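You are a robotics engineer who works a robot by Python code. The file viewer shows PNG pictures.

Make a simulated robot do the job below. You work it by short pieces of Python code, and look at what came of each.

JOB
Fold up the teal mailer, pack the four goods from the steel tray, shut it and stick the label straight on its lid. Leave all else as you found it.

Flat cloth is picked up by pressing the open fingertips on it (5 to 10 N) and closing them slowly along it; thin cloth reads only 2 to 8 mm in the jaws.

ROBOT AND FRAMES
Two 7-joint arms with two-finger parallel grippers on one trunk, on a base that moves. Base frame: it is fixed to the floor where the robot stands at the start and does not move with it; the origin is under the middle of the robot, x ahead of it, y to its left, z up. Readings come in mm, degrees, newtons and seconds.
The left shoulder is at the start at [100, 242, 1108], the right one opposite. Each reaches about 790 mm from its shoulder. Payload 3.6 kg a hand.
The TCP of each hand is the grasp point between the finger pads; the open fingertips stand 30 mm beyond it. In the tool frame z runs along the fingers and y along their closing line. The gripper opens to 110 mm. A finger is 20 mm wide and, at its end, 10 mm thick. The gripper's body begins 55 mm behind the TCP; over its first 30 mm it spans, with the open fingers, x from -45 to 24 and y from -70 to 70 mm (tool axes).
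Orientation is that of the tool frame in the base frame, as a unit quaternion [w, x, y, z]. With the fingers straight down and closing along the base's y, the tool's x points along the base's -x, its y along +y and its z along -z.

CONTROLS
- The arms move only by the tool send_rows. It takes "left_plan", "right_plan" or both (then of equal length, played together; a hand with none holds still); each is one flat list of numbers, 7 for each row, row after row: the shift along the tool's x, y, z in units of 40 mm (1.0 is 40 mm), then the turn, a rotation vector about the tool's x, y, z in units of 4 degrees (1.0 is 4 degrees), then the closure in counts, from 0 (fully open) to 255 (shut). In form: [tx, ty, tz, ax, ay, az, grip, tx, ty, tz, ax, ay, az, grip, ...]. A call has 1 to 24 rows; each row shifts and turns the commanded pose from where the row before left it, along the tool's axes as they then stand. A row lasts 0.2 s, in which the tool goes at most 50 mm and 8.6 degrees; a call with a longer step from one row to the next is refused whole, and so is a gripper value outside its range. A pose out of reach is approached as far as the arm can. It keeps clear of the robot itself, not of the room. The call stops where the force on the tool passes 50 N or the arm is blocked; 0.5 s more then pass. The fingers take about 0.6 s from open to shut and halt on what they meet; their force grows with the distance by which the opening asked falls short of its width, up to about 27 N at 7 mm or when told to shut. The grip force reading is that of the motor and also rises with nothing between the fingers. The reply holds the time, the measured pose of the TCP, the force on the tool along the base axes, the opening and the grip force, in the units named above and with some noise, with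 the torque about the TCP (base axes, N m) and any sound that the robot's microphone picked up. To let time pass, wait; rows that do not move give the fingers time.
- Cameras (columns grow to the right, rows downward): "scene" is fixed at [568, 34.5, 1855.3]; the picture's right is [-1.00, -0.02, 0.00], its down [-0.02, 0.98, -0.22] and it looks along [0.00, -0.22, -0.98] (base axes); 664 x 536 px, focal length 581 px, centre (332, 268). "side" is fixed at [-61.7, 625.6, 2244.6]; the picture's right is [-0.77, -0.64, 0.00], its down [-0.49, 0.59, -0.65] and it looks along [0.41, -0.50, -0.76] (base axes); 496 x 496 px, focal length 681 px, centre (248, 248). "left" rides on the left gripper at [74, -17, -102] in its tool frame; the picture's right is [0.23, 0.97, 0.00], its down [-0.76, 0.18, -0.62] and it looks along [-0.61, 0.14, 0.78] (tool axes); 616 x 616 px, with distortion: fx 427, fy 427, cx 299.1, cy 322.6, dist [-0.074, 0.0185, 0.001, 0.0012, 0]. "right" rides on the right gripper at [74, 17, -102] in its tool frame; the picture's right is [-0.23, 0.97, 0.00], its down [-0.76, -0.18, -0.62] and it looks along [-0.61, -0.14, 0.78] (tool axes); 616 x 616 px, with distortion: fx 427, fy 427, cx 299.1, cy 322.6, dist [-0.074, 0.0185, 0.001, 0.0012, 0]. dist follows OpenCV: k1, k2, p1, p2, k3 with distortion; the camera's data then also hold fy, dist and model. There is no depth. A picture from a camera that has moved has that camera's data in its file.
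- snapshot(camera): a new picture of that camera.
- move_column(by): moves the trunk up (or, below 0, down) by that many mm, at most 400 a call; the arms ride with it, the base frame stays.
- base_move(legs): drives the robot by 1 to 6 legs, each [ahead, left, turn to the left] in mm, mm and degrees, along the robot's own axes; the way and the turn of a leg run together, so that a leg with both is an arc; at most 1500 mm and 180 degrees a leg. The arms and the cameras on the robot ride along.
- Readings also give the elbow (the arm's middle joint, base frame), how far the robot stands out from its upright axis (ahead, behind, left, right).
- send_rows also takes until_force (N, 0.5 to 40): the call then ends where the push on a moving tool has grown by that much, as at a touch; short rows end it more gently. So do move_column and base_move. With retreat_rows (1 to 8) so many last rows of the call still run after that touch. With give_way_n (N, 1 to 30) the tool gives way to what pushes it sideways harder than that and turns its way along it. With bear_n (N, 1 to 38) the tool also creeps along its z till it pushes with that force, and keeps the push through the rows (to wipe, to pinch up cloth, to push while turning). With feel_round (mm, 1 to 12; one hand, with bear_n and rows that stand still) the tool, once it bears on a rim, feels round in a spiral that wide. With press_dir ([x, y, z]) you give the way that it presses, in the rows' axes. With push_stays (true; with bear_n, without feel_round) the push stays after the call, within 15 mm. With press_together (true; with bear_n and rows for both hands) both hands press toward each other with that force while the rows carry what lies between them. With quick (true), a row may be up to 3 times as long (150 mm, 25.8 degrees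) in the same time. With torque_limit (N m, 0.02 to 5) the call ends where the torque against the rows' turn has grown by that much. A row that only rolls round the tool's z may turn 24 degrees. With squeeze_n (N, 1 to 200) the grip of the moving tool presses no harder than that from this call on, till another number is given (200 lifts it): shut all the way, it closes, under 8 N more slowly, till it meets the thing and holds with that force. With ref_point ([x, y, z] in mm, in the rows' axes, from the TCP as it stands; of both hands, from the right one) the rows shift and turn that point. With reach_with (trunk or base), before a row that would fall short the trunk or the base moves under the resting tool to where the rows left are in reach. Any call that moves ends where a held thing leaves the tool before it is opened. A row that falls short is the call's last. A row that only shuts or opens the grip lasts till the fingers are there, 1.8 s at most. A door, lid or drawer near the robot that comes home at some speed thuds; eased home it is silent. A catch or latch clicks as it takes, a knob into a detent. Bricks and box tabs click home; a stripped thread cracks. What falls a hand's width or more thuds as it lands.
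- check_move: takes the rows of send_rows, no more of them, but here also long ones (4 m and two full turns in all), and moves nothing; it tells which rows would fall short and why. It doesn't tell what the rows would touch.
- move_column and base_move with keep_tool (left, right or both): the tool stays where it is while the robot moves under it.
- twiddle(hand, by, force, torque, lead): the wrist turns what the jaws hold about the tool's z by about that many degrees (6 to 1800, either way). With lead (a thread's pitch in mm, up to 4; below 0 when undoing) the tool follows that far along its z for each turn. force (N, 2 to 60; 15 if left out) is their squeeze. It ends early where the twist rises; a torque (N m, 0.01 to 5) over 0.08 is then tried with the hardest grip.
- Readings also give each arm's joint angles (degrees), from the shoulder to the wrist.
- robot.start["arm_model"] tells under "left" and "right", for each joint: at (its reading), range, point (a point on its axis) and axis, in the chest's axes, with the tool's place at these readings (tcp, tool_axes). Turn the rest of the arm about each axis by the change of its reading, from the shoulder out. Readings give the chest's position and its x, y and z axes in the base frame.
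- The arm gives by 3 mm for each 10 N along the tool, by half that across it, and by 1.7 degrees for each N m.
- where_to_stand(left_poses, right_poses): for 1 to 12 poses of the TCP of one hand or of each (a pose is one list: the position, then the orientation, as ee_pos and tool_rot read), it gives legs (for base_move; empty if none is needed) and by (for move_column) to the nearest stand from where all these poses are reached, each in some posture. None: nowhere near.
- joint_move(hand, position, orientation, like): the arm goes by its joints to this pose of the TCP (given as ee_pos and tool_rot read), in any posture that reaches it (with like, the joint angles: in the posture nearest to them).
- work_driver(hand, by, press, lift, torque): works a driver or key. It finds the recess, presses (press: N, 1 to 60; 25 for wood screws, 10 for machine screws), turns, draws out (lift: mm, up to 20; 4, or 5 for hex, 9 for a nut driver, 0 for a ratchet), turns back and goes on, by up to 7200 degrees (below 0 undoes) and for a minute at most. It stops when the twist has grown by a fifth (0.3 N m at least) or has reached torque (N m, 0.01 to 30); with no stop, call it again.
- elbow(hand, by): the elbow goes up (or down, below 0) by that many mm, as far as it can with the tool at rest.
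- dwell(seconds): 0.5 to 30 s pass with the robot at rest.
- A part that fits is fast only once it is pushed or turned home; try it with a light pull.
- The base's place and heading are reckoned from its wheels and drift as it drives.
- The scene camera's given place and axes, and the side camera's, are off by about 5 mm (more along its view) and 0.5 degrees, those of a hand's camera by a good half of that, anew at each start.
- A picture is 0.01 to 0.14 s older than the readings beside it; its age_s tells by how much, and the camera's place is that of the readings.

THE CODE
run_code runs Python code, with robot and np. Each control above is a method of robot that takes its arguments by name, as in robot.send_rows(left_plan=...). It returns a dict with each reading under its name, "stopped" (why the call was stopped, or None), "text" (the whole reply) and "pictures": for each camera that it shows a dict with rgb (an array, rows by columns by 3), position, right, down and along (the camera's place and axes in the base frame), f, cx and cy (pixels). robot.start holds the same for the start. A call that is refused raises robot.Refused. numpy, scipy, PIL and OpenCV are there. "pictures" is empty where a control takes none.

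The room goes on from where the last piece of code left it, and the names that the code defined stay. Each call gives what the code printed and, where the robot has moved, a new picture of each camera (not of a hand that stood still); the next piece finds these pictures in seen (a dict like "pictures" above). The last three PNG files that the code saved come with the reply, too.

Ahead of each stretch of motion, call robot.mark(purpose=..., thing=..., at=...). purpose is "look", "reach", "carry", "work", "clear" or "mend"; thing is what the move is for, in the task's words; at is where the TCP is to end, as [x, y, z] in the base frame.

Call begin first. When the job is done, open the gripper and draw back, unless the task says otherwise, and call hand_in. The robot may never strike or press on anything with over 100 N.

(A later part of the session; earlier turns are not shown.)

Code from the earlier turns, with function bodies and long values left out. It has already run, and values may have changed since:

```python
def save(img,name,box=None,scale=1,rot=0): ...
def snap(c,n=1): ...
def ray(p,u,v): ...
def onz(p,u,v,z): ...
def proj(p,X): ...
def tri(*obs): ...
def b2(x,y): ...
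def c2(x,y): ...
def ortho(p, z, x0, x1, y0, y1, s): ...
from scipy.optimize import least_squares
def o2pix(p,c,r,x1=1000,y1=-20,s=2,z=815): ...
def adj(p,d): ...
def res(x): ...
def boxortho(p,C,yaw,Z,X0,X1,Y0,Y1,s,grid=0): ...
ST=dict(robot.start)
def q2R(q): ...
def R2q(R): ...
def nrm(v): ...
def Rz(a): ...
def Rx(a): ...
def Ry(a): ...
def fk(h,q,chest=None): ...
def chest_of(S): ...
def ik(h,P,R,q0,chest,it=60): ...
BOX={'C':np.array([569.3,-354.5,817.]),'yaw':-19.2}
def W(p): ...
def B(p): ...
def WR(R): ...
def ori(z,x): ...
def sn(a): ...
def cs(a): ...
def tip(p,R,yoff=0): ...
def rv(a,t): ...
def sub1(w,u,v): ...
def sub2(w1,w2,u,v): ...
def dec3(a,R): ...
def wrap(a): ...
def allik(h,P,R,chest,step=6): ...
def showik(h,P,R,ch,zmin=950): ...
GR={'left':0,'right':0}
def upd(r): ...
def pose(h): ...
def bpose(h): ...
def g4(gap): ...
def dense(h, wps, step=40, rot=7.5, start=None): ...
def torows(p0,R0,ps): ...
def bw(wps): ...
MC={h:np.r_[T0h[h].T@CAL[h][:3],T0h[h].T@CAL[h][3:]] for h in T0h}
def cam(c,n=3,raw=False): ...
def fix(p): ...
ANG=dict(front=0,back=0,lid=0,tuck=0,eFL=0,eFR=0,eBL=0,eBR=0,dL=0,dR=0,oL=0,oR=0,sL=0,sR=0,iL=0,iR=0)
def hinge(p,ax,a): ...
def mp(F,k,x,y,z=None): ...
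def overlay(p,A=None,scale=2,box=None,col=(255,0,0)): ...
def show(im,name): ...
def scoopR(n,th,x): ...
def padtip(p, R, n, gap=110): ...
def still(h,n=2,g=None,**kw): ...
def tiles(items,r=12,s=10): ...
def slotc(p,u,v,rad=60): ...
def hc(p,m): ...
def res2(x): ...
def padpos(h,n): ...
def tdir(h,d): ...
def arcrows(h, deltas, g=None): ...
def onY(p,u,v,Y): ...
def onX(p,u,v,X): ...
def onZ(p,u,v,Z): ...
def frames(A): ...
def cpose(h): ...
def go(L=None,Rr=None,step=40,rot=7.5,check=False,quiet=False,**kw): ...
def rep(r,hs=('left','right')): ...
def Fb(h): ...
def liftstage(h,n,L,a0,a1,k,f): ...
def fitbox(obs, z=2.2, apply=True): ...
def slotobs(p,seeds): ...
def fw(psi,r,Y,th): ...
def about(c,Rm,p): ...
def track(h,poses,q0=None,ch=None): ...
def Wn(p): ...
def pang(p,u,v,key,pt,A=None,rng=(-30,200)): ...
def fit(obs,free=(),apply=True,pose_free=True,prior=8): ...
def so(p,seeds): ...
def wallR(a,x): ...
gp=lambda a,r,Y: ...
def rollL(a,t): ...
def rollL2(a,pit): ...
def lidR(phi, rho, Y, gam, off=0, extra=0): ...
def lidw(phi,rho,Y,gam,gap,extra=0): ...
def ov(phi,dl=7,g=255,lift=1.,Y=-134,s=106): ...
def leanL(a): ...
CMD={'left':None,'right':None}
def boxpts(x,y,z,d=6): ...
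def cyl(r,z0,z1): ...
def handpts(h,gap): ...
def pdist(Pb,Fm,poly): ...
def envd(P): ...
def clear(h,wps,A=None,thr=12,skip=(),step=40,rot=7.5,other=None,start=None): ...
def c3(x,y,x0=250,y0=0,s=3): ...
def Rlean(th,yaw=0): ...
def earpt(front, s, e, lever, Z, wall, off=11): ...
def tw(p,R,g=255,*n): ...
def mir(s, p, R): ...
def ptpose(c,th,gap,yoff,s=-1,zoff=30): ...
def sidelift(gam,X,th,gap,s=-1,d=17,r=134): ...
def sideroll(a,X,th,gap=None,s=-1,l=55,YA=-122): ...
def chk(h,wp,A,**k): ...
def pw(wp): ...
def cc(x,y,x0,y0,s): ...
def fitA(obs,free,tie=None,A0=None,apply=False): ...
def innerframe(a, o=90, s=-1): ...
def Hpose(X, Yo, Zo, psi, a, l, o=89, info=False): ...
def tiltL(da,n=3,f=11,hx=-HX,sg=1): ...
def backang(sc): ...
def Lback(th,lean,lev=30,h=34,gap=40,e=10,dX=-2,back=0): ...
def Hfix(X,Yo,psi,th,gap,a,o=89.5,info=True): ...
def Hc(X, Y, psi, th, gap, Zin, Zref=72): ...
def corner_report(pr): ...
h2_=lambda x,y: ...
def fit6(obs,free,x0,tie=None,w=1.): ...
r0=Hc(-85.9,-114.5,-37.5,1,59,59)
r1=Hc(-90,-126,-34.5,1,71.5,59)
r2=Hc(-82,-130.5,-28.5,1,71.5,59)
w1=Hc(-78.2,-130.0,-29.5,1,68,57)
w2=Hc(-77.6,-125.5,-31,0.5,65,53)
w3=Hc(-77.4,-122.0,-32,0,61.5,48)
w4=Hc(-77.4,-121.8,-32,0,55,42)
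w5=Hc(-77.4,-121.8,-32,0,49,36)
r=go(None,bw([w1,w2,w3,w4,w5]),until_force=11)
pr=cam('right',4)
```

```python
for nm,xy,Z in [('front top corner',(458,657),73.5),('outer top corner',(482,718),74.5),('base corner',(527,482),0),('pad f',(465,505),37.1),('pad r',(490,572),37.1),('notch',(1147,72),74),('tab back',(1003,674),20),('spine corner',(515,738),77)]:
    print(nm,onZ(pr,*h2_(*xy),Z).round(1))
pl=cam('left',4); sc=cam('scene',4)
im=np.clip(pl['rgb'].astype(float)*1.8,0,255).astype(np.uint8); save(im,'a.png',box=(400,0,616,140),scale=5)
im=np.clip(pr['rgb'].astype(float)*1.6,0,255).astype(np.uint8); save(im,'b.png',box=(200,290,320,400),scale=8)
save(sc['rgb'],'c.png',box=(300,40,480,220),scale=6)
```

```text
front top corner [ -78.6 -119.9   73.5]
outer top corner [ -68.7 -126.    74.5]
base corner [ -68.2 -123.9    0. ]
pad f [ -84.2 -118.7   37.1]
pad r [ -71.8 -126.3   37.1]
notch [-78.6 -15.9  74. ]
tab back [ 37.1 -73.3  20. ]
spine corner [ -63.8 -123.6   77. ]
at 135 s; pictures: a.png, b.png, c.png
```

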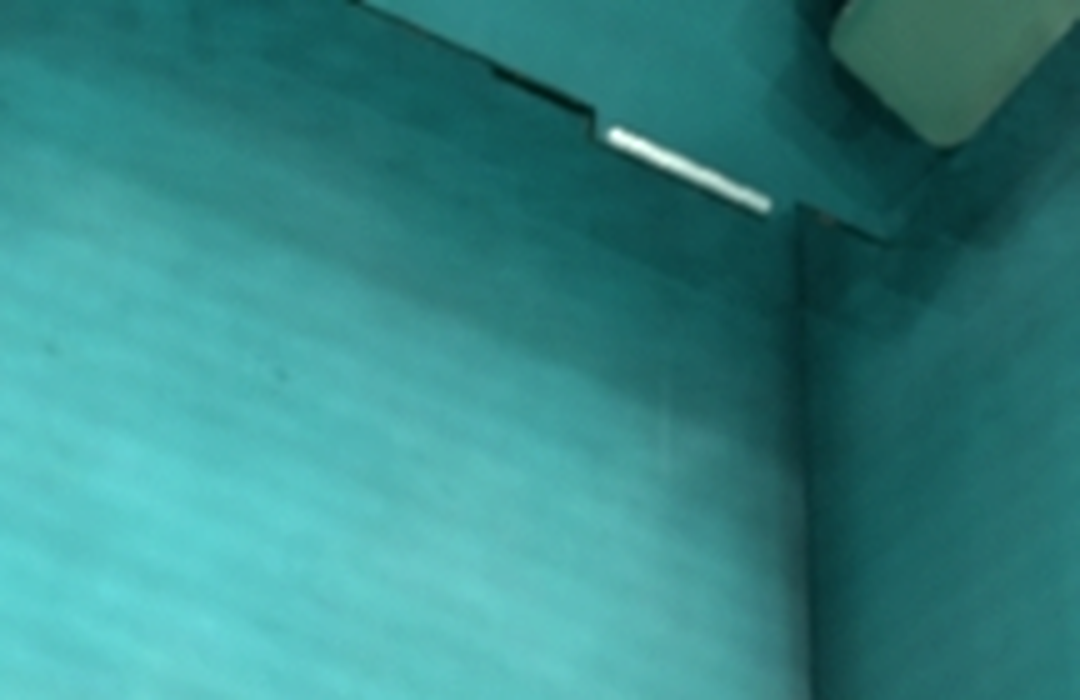

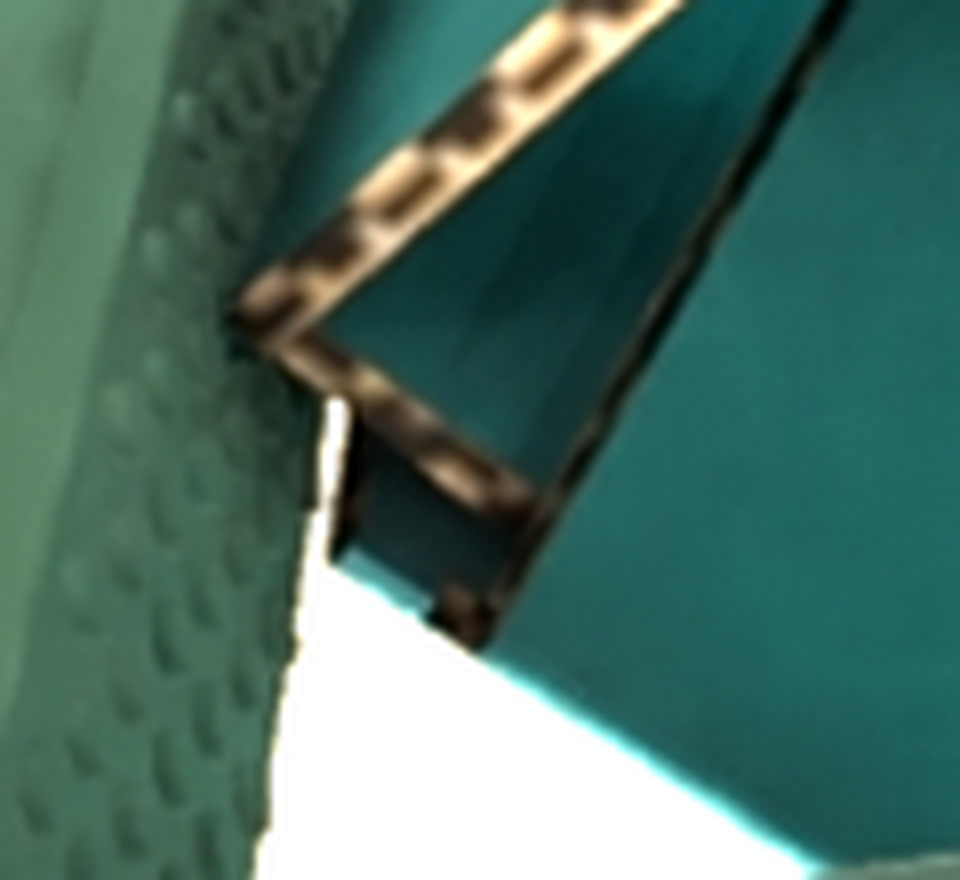

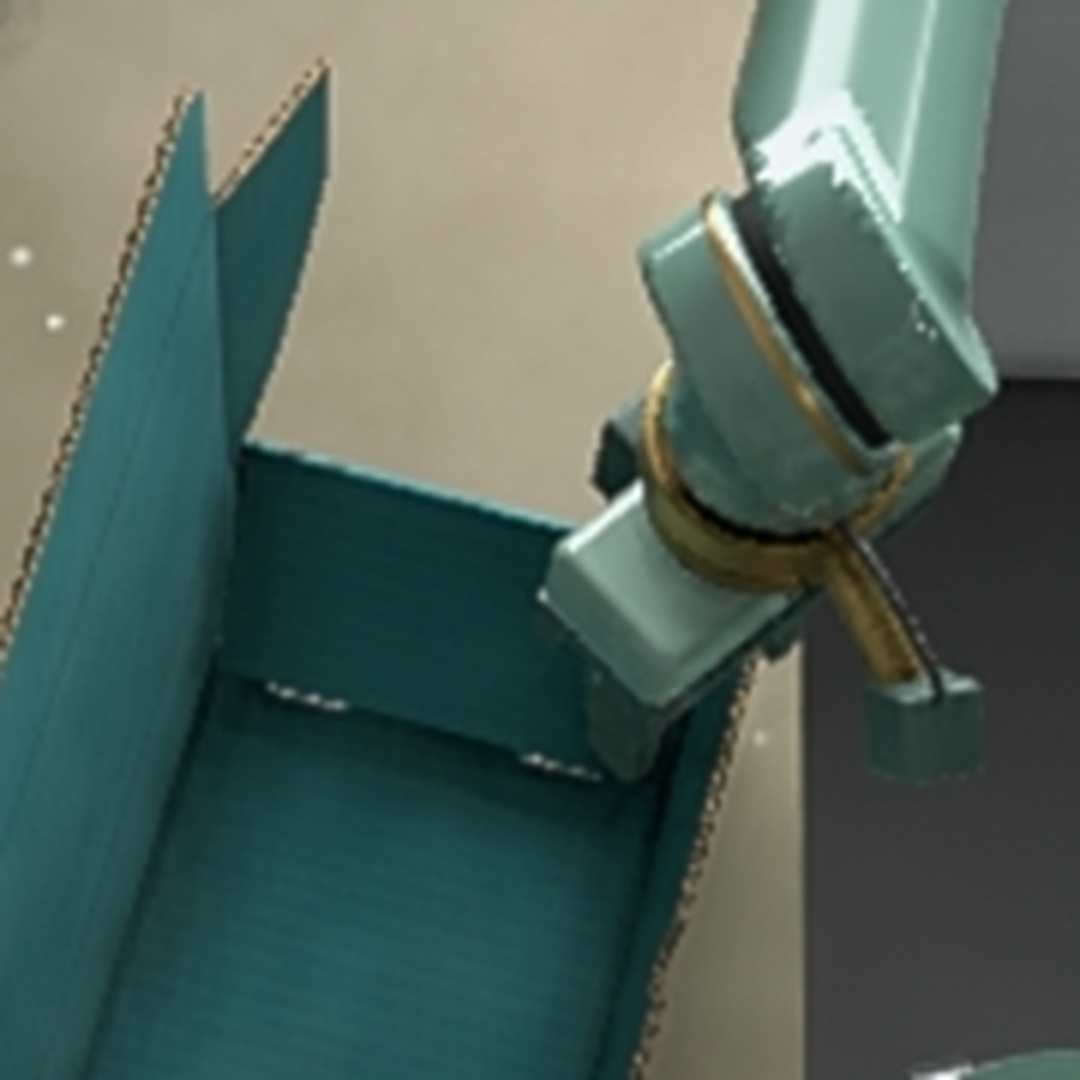

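```python
q1=Hc(-73,-124.5,-26,0,48.1,36)
q1=(q1[0],q1[1],GR['right'])
q2=Hc(-67.5,-126.0,-19,0,45.5,35.5)
q2b=Hc(-62,-126.3,-12,0,42.3,35)
q2c=Hc(-56,-125.5,-5,0,39,34)
q3=Hc(-50,-124.2,1.7,0,35.5,31)
q4=Hc(-50,-123.8,1.7,0,30,27)
q5=Hc(-50,-123.6,1.7,0,25,23)
r=go(None,bw([q1,q2,q2b,q2c,q3,q4,q5]),until_force=11); rep(r,('left',))
pr=cam('right',4); pl=cam('left',4); sc=cam('scene',4)
im=np.clip(pl['rgb'].astype(float)*1.8,0,255).astype(np.uint8); save(im,'a.png',box=(400,0,616,140),scale=5)
im=np.clip(pr['rgb'].astype(float)*1.5,0,255).astype(np.uint8); save(im,'b.png',scale=2)
save(sc['rgb'],'c.png',box=(300,40,480,220),scale=6)
```

```text
t 136.8 stopped: stopped in row 4 (right hand): the force on the tool changed by as much as was asked; the commanded pose now lies on the row's line, as far along as the tool got
right Btcp [ -50.7 -106.1   68.2] tip [ -49.7 -105.8   38.2] z [ 0.03  0.01 -1.  ] x [-0.94  0.35 -0.03] F [3.9 0.2 1.1] M [ 0.19 -0.31 -0.85] gap 41.3 7.2 q [  70   29  -90  119   97 -110  149]
  > stops so far: 1, the hardest at 54 N
t 136.8 stopped: stopped in row 4 (right hand): the force on the tool changed by as much as was asked; the commanded pose now lies on the row's line, as far along as the tool got
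left Btcp [ 70.4 171.6  49.6] tip [ 72.5 146.3  33.7] z [ 0.07 -0.84 -0.53] x [ 0.11 -0.52  0.85] F [-4.5 -0.2  3.9] M [-0.17  0.32 -0.23] gap 2.3 26.6 q [  68   52  -93   80  -48   55 -111]
  > stops so far: 1, the hardest at 54 N
at 137 s; pictures: scene, right, left, side, a.png, b.png, c.png
```

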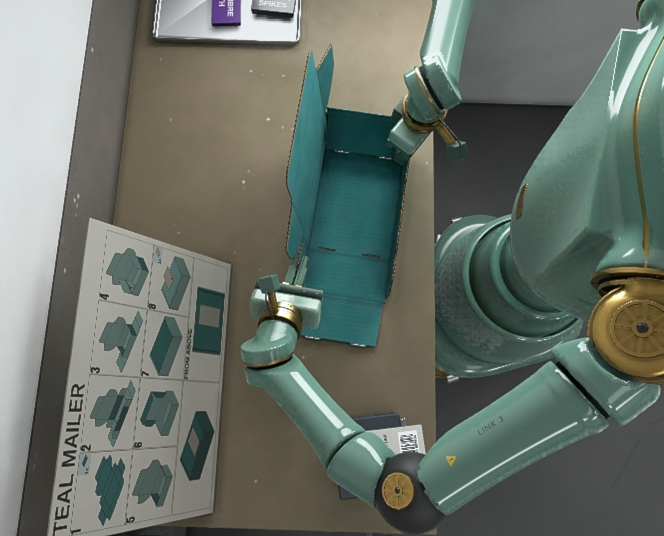

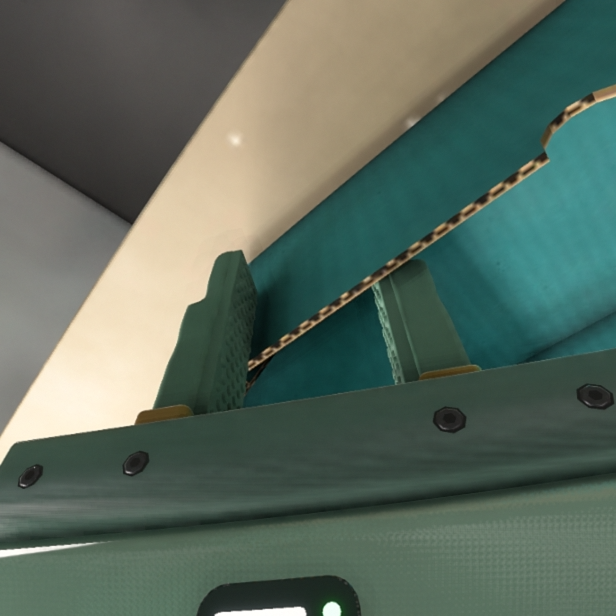

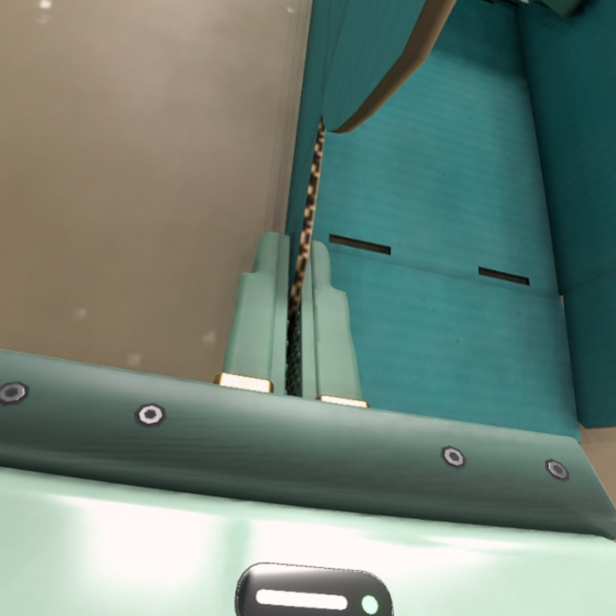

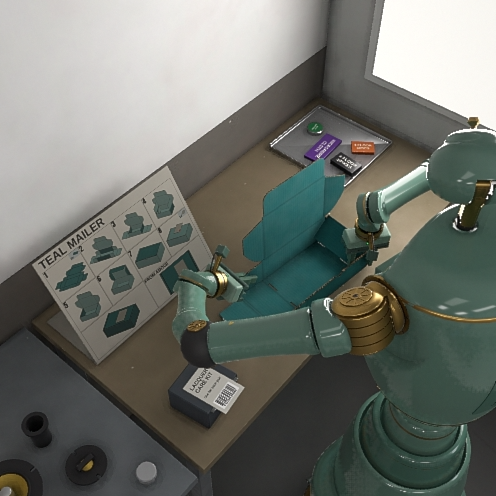

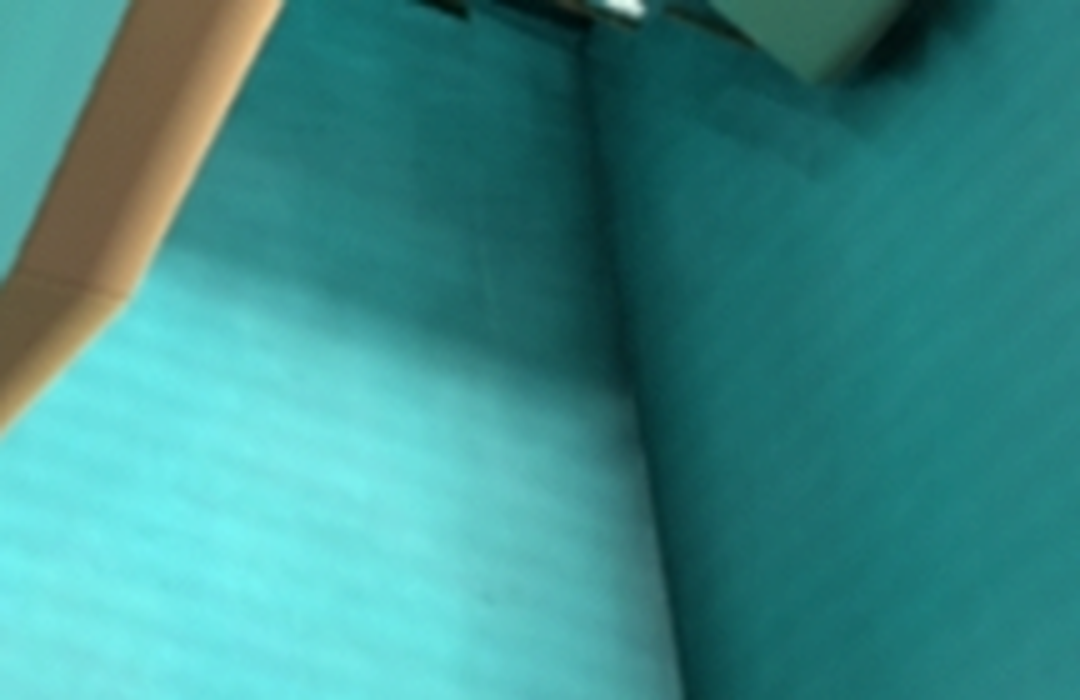

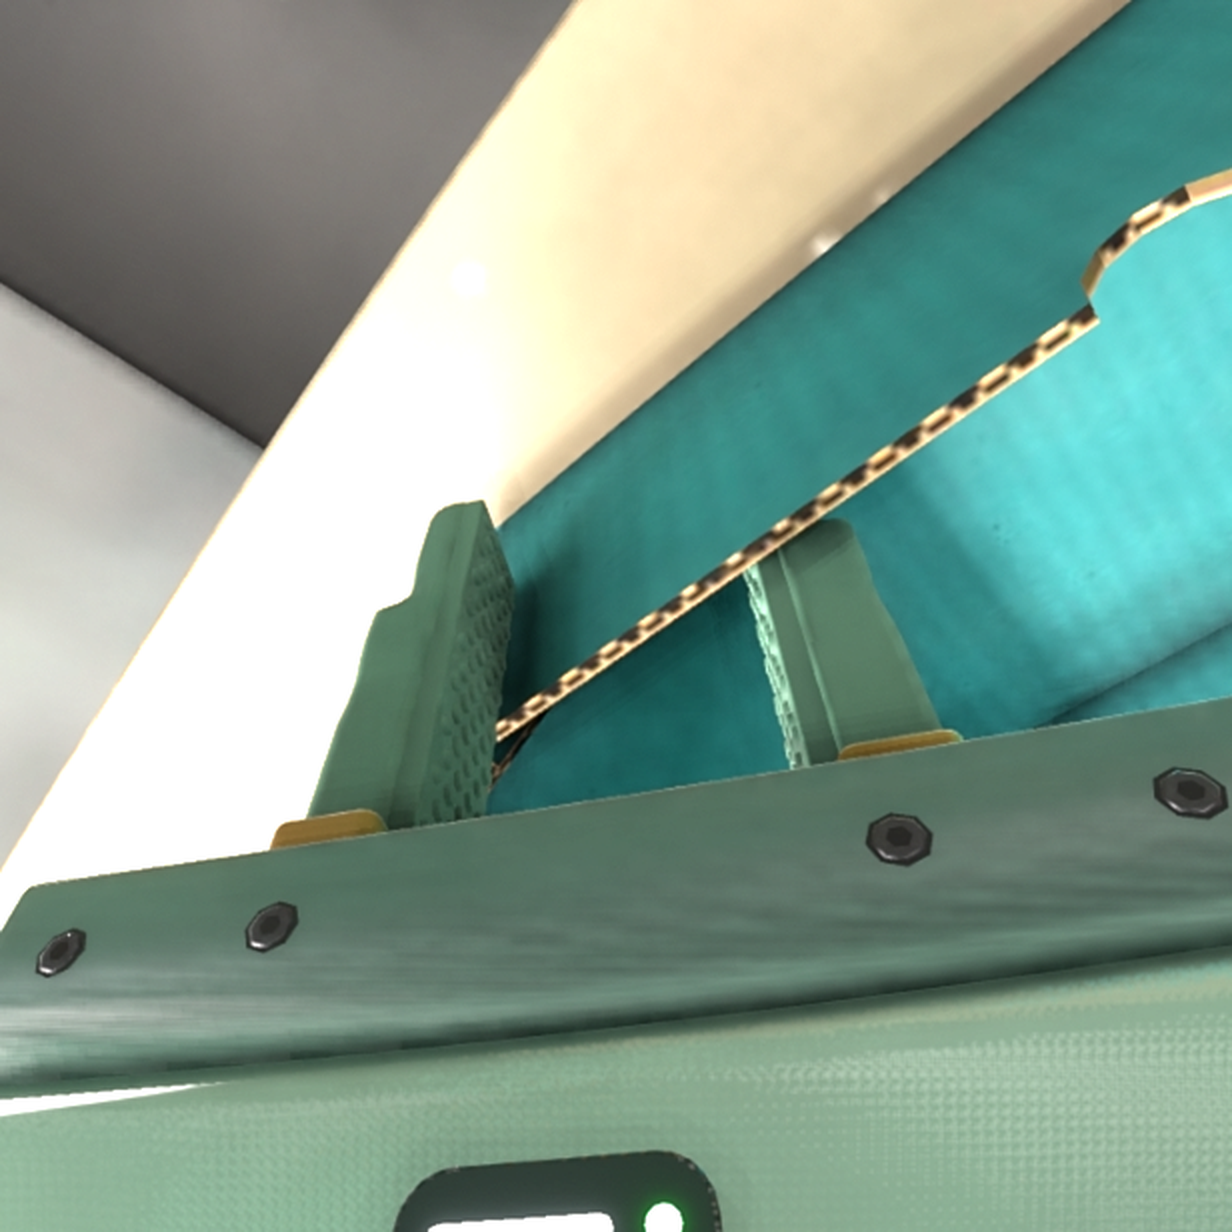

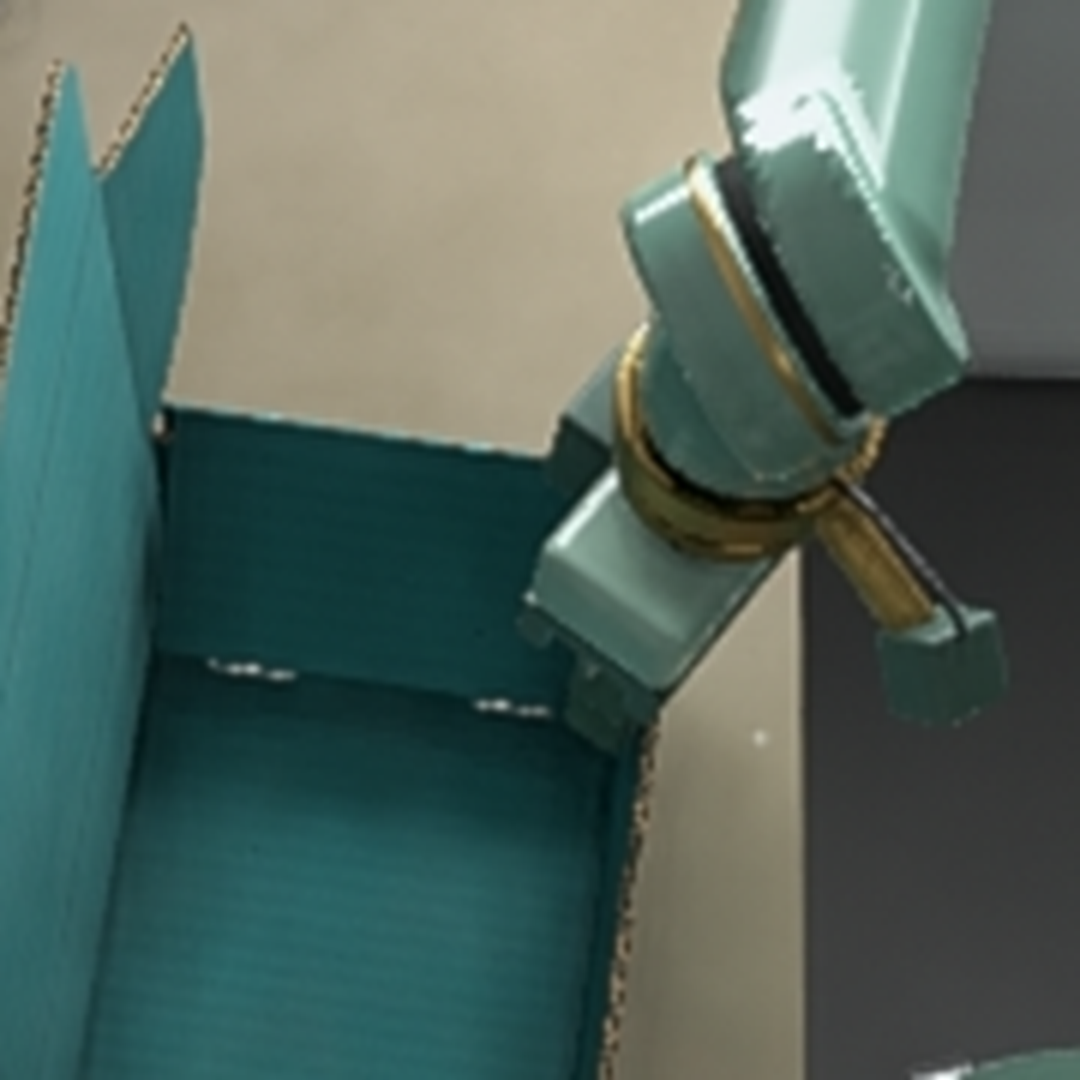

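```python
save(pl['rgb'],'a.png',scale=2)
osl=so(pl,[(360,244,1,1),(503,277,-1,1)])
ob=osl+[(pl,*h2_(1126,592),'base',-74,119),(pr,*h2_(1099,321),'front',-150,-10,3),(pr,*h2_(497,741),'front',-150,-113,3),(pr,*h2_(1130,0),'base',-76.5,50,0),
 (sc,*cc(168,408,300,40,6),'oR',77,-194.3,0),(sc,*cc(250,670,300,40,6),'iR',40,-277,0),(sc,*cc(513,708,300,40,6),'iR',-40,-277,0)]
ANG.update(oR=88,sR=68,iR=68,front=88)
x,A=fit6(ob[:6]+ob[8:],['front','oR','sR'],np.r_[BOX['C'],BOX['yaw']+8,0,0],{'iR':'sR'},1.5)
BOX['C'][:2]=x[:2]; BOX['yaw']=x[3]; ANG.update(A); ANG.update(eBL=0)
show(overlay(pr,ANG,2),'b.png'); show(overlay(sc,ANG,4,(260,30,480,370)),'c.png'); corner_report(pr); save(pl['rgb'],'a.png',scale=2)
rep(ST)
```

```text
[ 526.1 -340.2  817.1   -7.1    0.2    3.3] {'front': 86.4, 'oR': 81.0, 'sR': 74.7} res [-0.1 -0.  -0.4  0.2  0.6 -0.1  0.9 -0.5 -1.1  0.5 -0.   0.  -0.3 -0.2  1.1  0.4 -0.7 -0.2]
outer tip [-97.6 -98.7  37.5] at72 [-98.8 -98.9  72. ] inner [-77.4 -62.7  38.3]
outer tip [ -88.9 -103.6   37.8] at72 [ -90.1 -103.8   72. ] inner [-68.7 -67.6  38.6]
outer tip [ -80.2 -108.5   38.1] at72 [ -81.3 -108.7   72. ] inner [-60.  -72.5  38.9]
t 136.8 stopped: stopped in row 4 (right hand): the force on the tool changed by as much as was asked; the commanded pose now lies on the row's line, as far along as the tool got
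left Btcp [ 82.  170.4  49.6] tip [ 80.3 145.   33.7] z [-0.06 -0.85 -0.53] x [ 0.03 -0.53  0.85] F [-4.5  0.5  3.9] M [-0.12  0.35 -0.23] gap 2.3 26.6 q [  68   52  -93   80  -48   55 -111]
right Btcp [-79.8 -85.7  68.2] tip [-78.8 -85.6  38.2] z [ 0.03  0.   -1.  ] x [-0.87  0.49 -0.03] F [ 3.9 -0.4  1.1] M [ 0.14 -0.34 -0.85] gap 41.3 7.2 q [  70   29  -90  119   97 -110  149]
  > stops so far: 1, the hardest at 54 N
at 137 s; pictures: b.png, c.png, a.png
```

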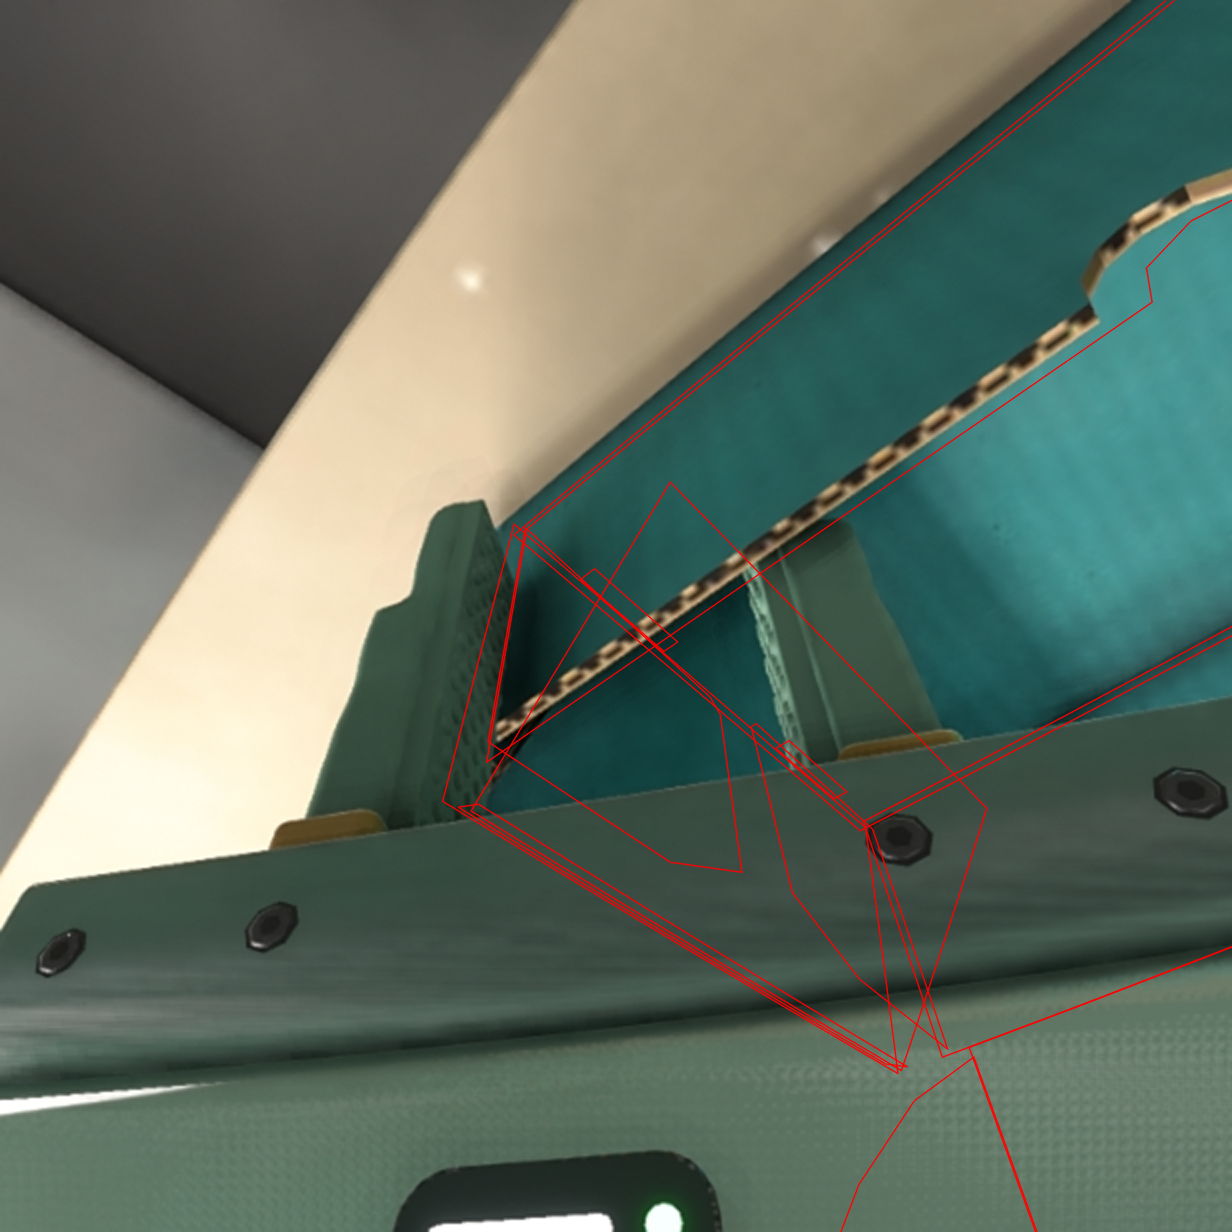

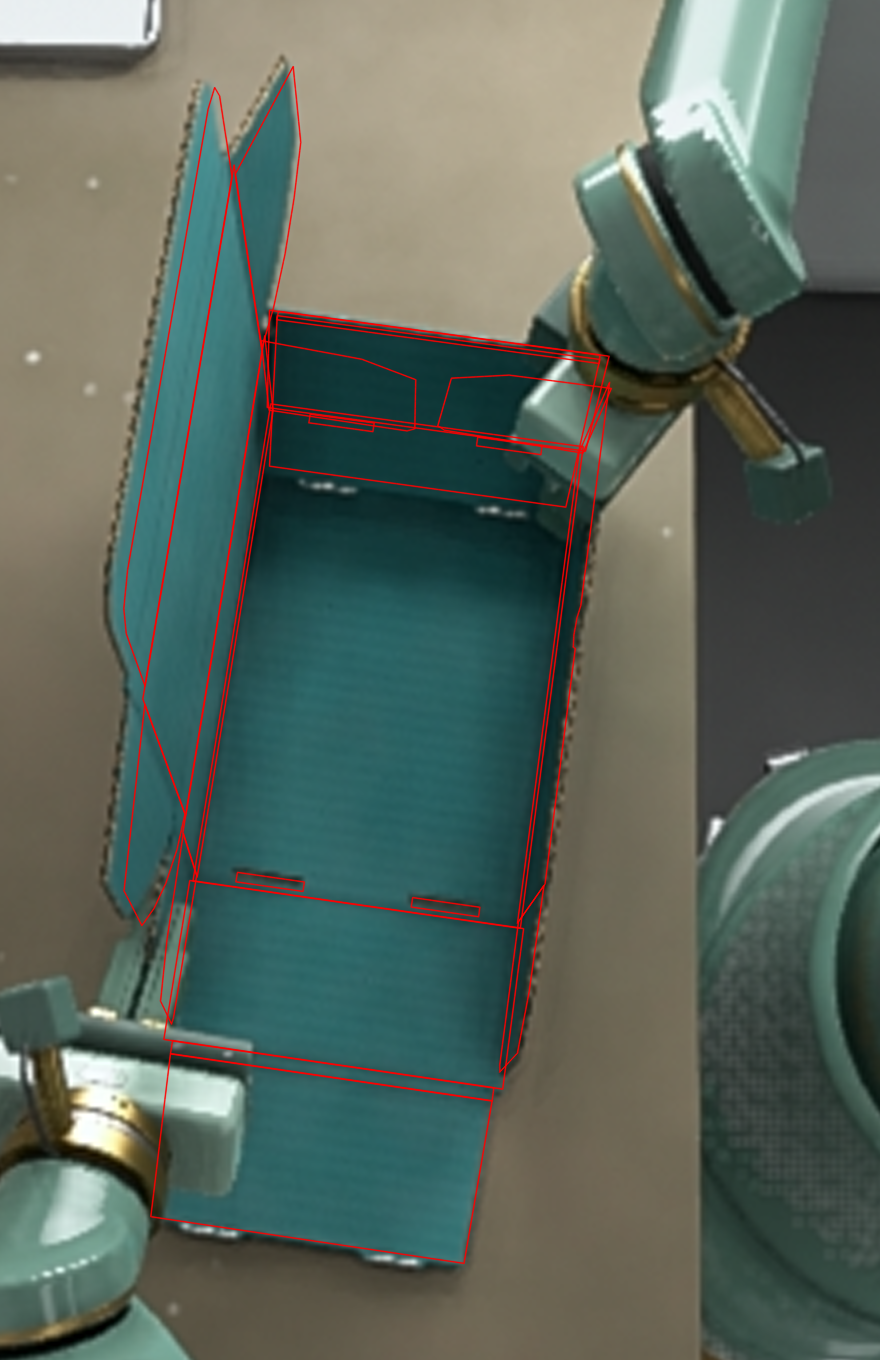

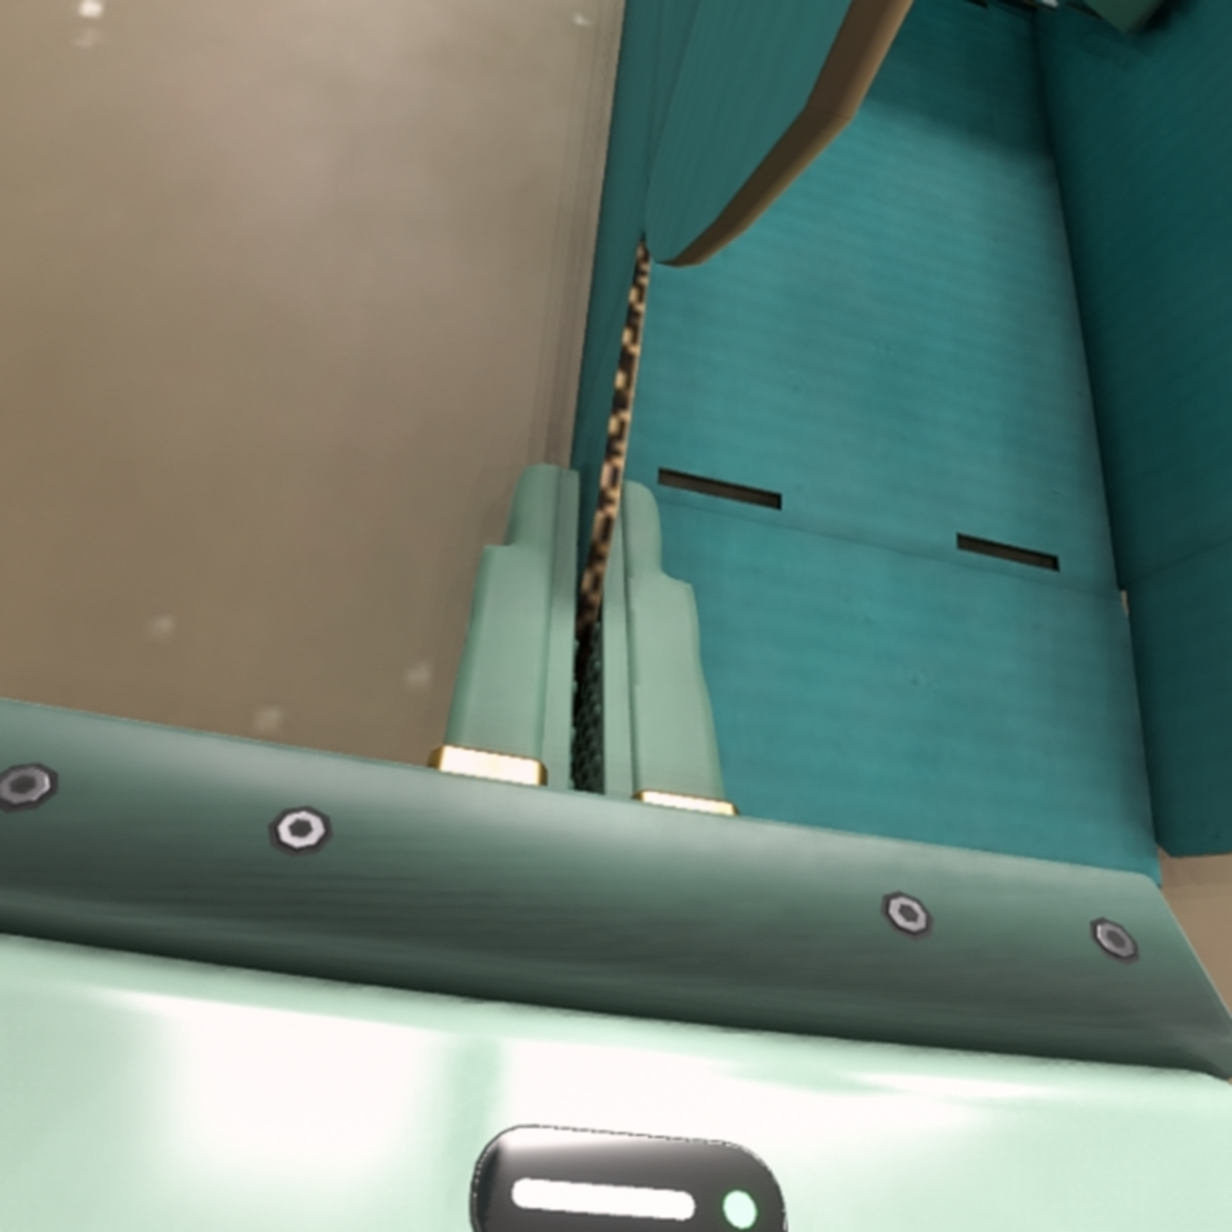

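```python
ANG.update(oR=86,sR=68,iR=68,front=86)
def fitp(obs,free,tie=None,apply=True,w=1.5):
    C0=BOX['C'].copy(); y0=BOX['yaw']
    def mk(x):
        A=dict(ANG,**{k:x[3+i] for i,k in enumerate(free)})
        for a,b in (tie or {}).items(): A[a]=A[b]
        return A
    def rs(x):
        F=frames(mk(x)); r=[]
        for o in obs:
            p,u,v,k=o[:4]; r+=list((proj(p,C0+[x[0],x[1],0]+Rz(y0+x[2])@mp(F,k,*o[4:]))[0]-[u,v])/(w if p['name'] in MC else 1.))
        return np.r_[r,x[:3]/50,(x[3:]-[ANG[k] for k in free])/40]
    f=least_squares(rs,np.r_[0,0,0,[ANG[k] for k in free]]); x=f.x
    print('C',(C0[:2]+x[:2]).round(1),'yaw %.2f'%(y0+x[2]),{k:round(float(x[3+i]),1) for i,k in enumerate(free)},'res',f.fun[:2*len(obs)].round(1))
    if apply: BOX['C']=C0+[x[0],x[1],0]; BOX['yaw']=y0+x[2]; ANG.update(mk(x))
fitp(ob[:6]+ob[8:],['front','oR','sR'],{'iR':'sR'})
for nm,xy,Z in [('front top inner at pad',(497,741),74),('notch',(1099,321),74),('base edge a',(500,527),0),('base edge b',(1130,0),0),('pad f',(483,502),37.5),('pad r',(514,585),38),('inner f at top',(745,572),40),('inner edge',(545,712),62),('inner edge2',(495,775),74)]:
    print(nm,onZ(pr,*h2_(*xy),Z).round(1))
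corner_report(pr); im=np.clip(pr['rgb'].astype(float)*2,0,255).astype(np.uint8); save(im,'a.png',box=(210,300,330,420),scale=8)
show(overlay(pr,ANG,2),'b.png')
```

```text
C [ 525.6 -343.3] yaw -6.02 {'front': 84.2, 'oR': 84.4, 'sR': 71.5} res [ 1.4 -0.8  1.8  0.1  0.8 -2.   0.4 -3.1 -2.3 -2.5  2.5 -1.4 -2.  -0.4  0.2  0.6 -1.  -0.6]
front top inner at pad [ -82.  -108.4   74. ]
notch [-80.1 -10.7  74. ]
base edge a [ -80.3 -116.7    0. ]
base edge b [-78.   32.4   0. ]
pad f [-99.9 -95.9  37.5]
pad r [ -84.2 -104.8   38. ]
inner f at top [-57.6 -71.5  40. ]
inner edge [ -73.1 -107.2   62. ]
inner edge2 [ -76.9 -114.6   74. ]
outer tip [-99.3 -93.9  37.5] at72 [-100.4  -94.    72. ] inner [-78.4 -58.2  38.3]
outer tip [-90.6 -98.9  37.8] at72 [-91.8 -99.   72. ] inner [-69.8 -63.3  38.6]
outer tip [ -82.  -104.    38.1] at72 [ -83.1 -104.1   72. ] inner [-61.1 -68.3  38.9]
at 137 s; pictures: a.png, b.png
```

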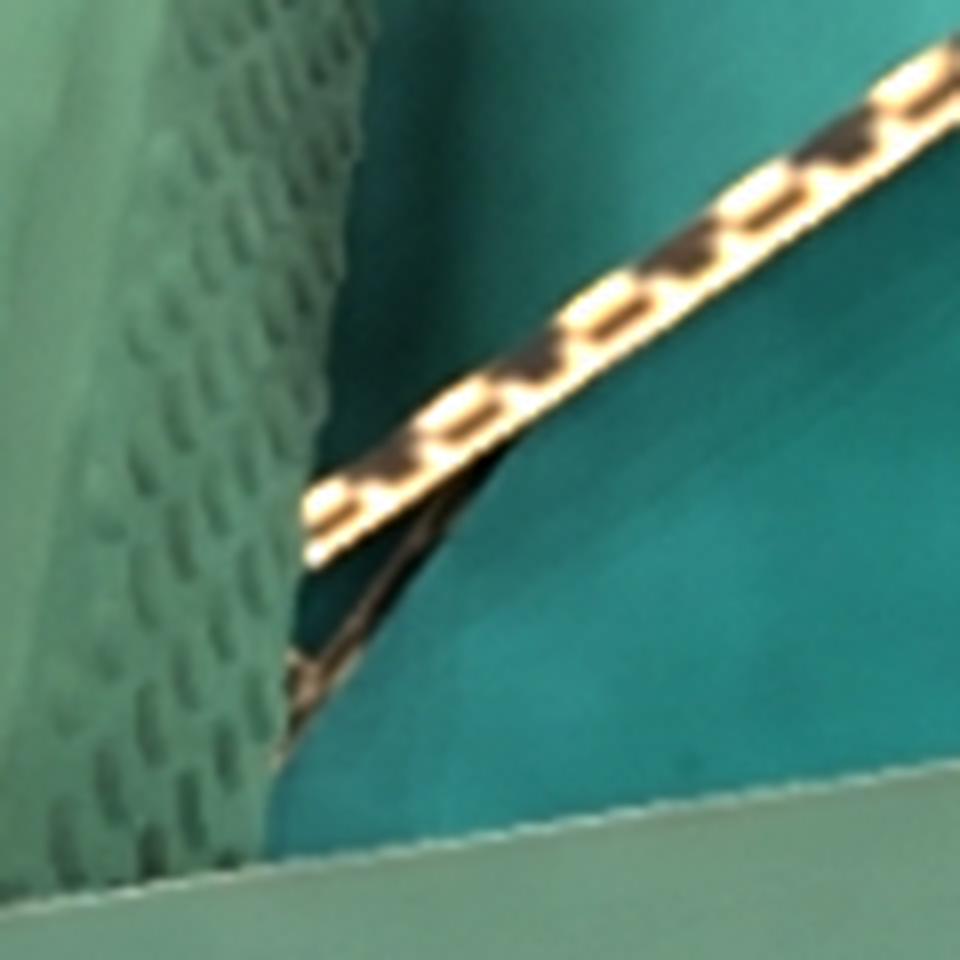

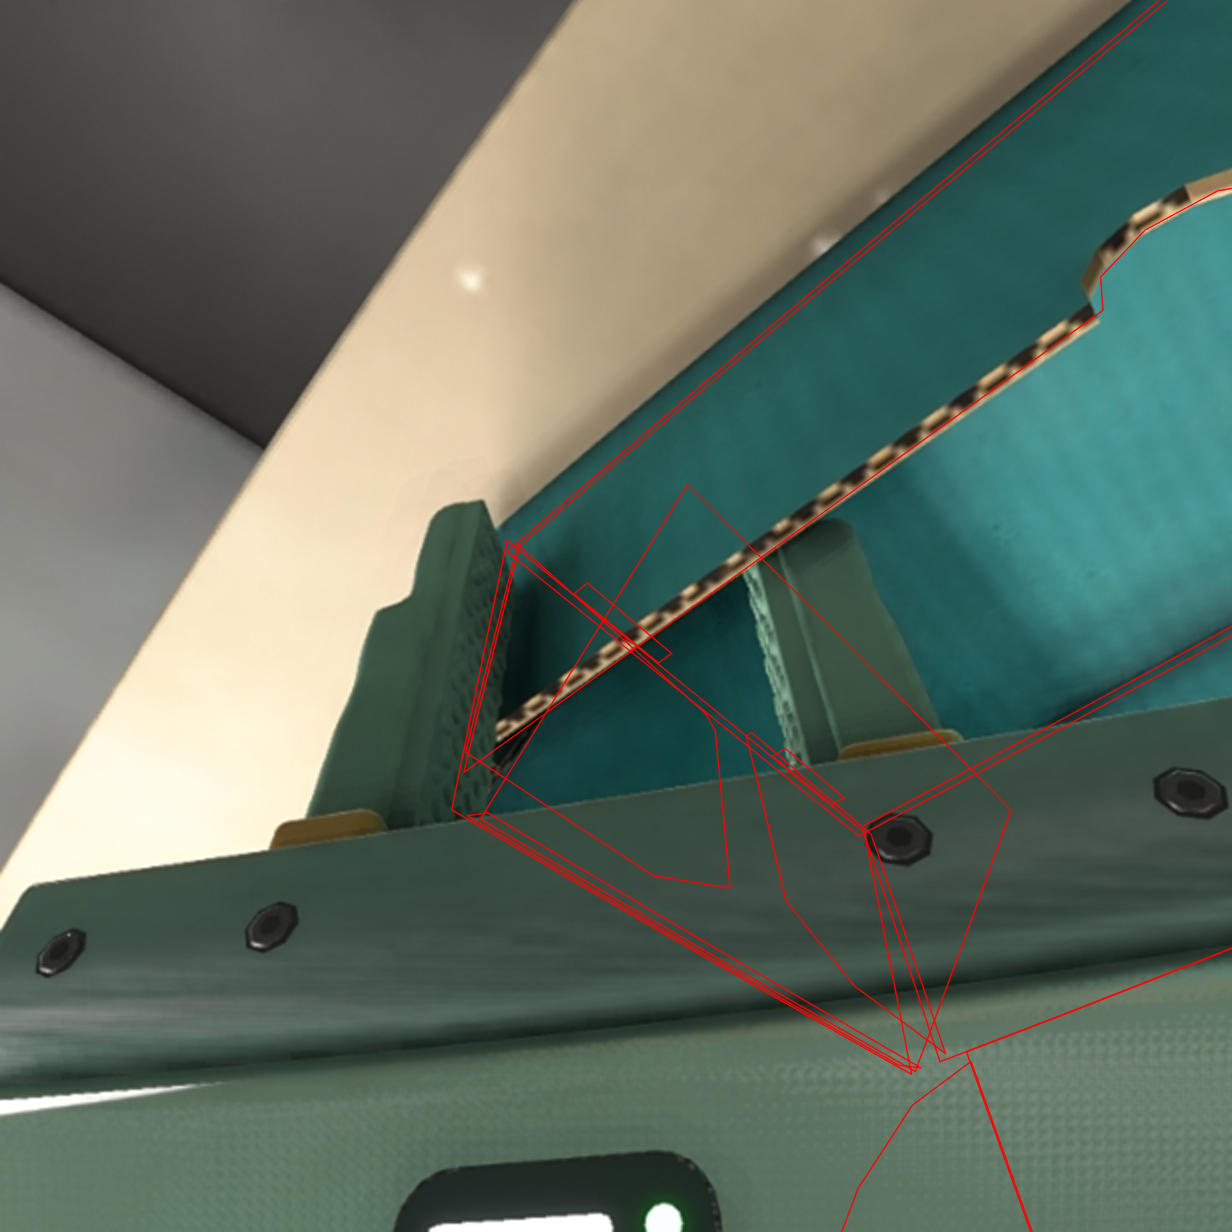

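```python
BOX['C']=W([-1.8,-0.3,0]); BOX['yaw']-=0.9
corner_report(pr)
CMD['right']=None; GR['right']=g4(41.3)
p0,R0=bpose('right'); R1=Rz(-2)@R0
R1=Rlean(0,np.degrees(np.arctan2(-R1[0,1],R1[1,1])))
print(R1.round(2))
wA=[(p0+[-0.5,-1,0],R1,GR['right']),(p0+[-0.5,-13,-6],R1,GR['right'],3),(p0+[-0.5,-26,-10],R1,GR['right'],3)]
r=go(None,bw(wA),until_force=11); rep(r,('left',))
pr=cam('right',4); pl=cam('left',4); sc=cam('scene',4); corner_report(pr)
im=np.clip(pl['rgb'].astype(float)*1.8,0,255).astype(np.uint8); save(im,'a.png',box=(400,0,616,140),scale=5)
im=np.clip(pr['rgb'].astype(float)*1.5,0,255).astype(np.uint8); save(im,'b.png',scale=2)
save(sc['rgb'],'c.png',box=(300,40,480,220),scale=6)
```

```text
outer tip [-96.  -95.1  37.5] at72 [-97.1 -95.2  72. ] inner [-75.7 -59.1  38.3]
outer tip [ -87.3 -100.    37.8] at72 [ -88.4 -100.1   72. ] inner [-67.  -64.   38.6]
outer tip [ -78.6 -104.9   38.1] at72 [ -79.7 -105.    72. ] inner [-58.3 -68.9  38.9]
[[-0.85  0.52  0.  ]
 [ 0.52  0.85  0.  ]
 [ 0.    0.   -1.  ]]
t 138.1 stopped: stopped in row 4 (right hand): the force on the tool changed by as much as was asked; the commanded pose now lies on the row's line, as far along as the tool got
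right Btcp [-77.  -84.3  68. ] tip [-76.9 -83.9  38. ] z [ 0.    0.01 -1.  ] x [-0.86  0.51  0.  ] F [3.5 1.8 0.2] M [ 0.17 -0.24 -0.27] gap 42.6 4.3 q [  70   29  -89  118   98 -109  148]
  > stops so far: 1, the hardest at 54 N
t 138.1 stopped: stopped in row 4 (right hand): the force on the tool changed by as much as was asked; the commanded pose now lies on the row's line, as far along as the tool got
left Btcp [ 85.7 171.5  50.2] tip [ 84.  146.   34.4] z [-0.06 -0.85 -0.53] x [ 0.02 -0.53  0.85] F [-4.  -2.5  3.2] M [-0.18  0.26 -0.18] gap 2.3 27.3 q [  68   52  -93   80  -48   55 -111]
  > stops so far: 1, the hardest at 54 N
outer tip [-96.3 -97.2  37.7] at72 [-96.5 -97.7  72. ] inner [-74.7 -60.5  38.3]
outer tip [ -87.7 -102.3   37.7] at72 [ -87.9 -102.7   72. ] inner [-66.1 -65.5  38.3]
outer tip [ -79.1 -107.3   37.7] at72 [ -79.2 -107.8   72. ] inner [-57.5 -70.6  38.3]
at 138 s; pictures: scene, right, side, a.png, b.png, c.png
```

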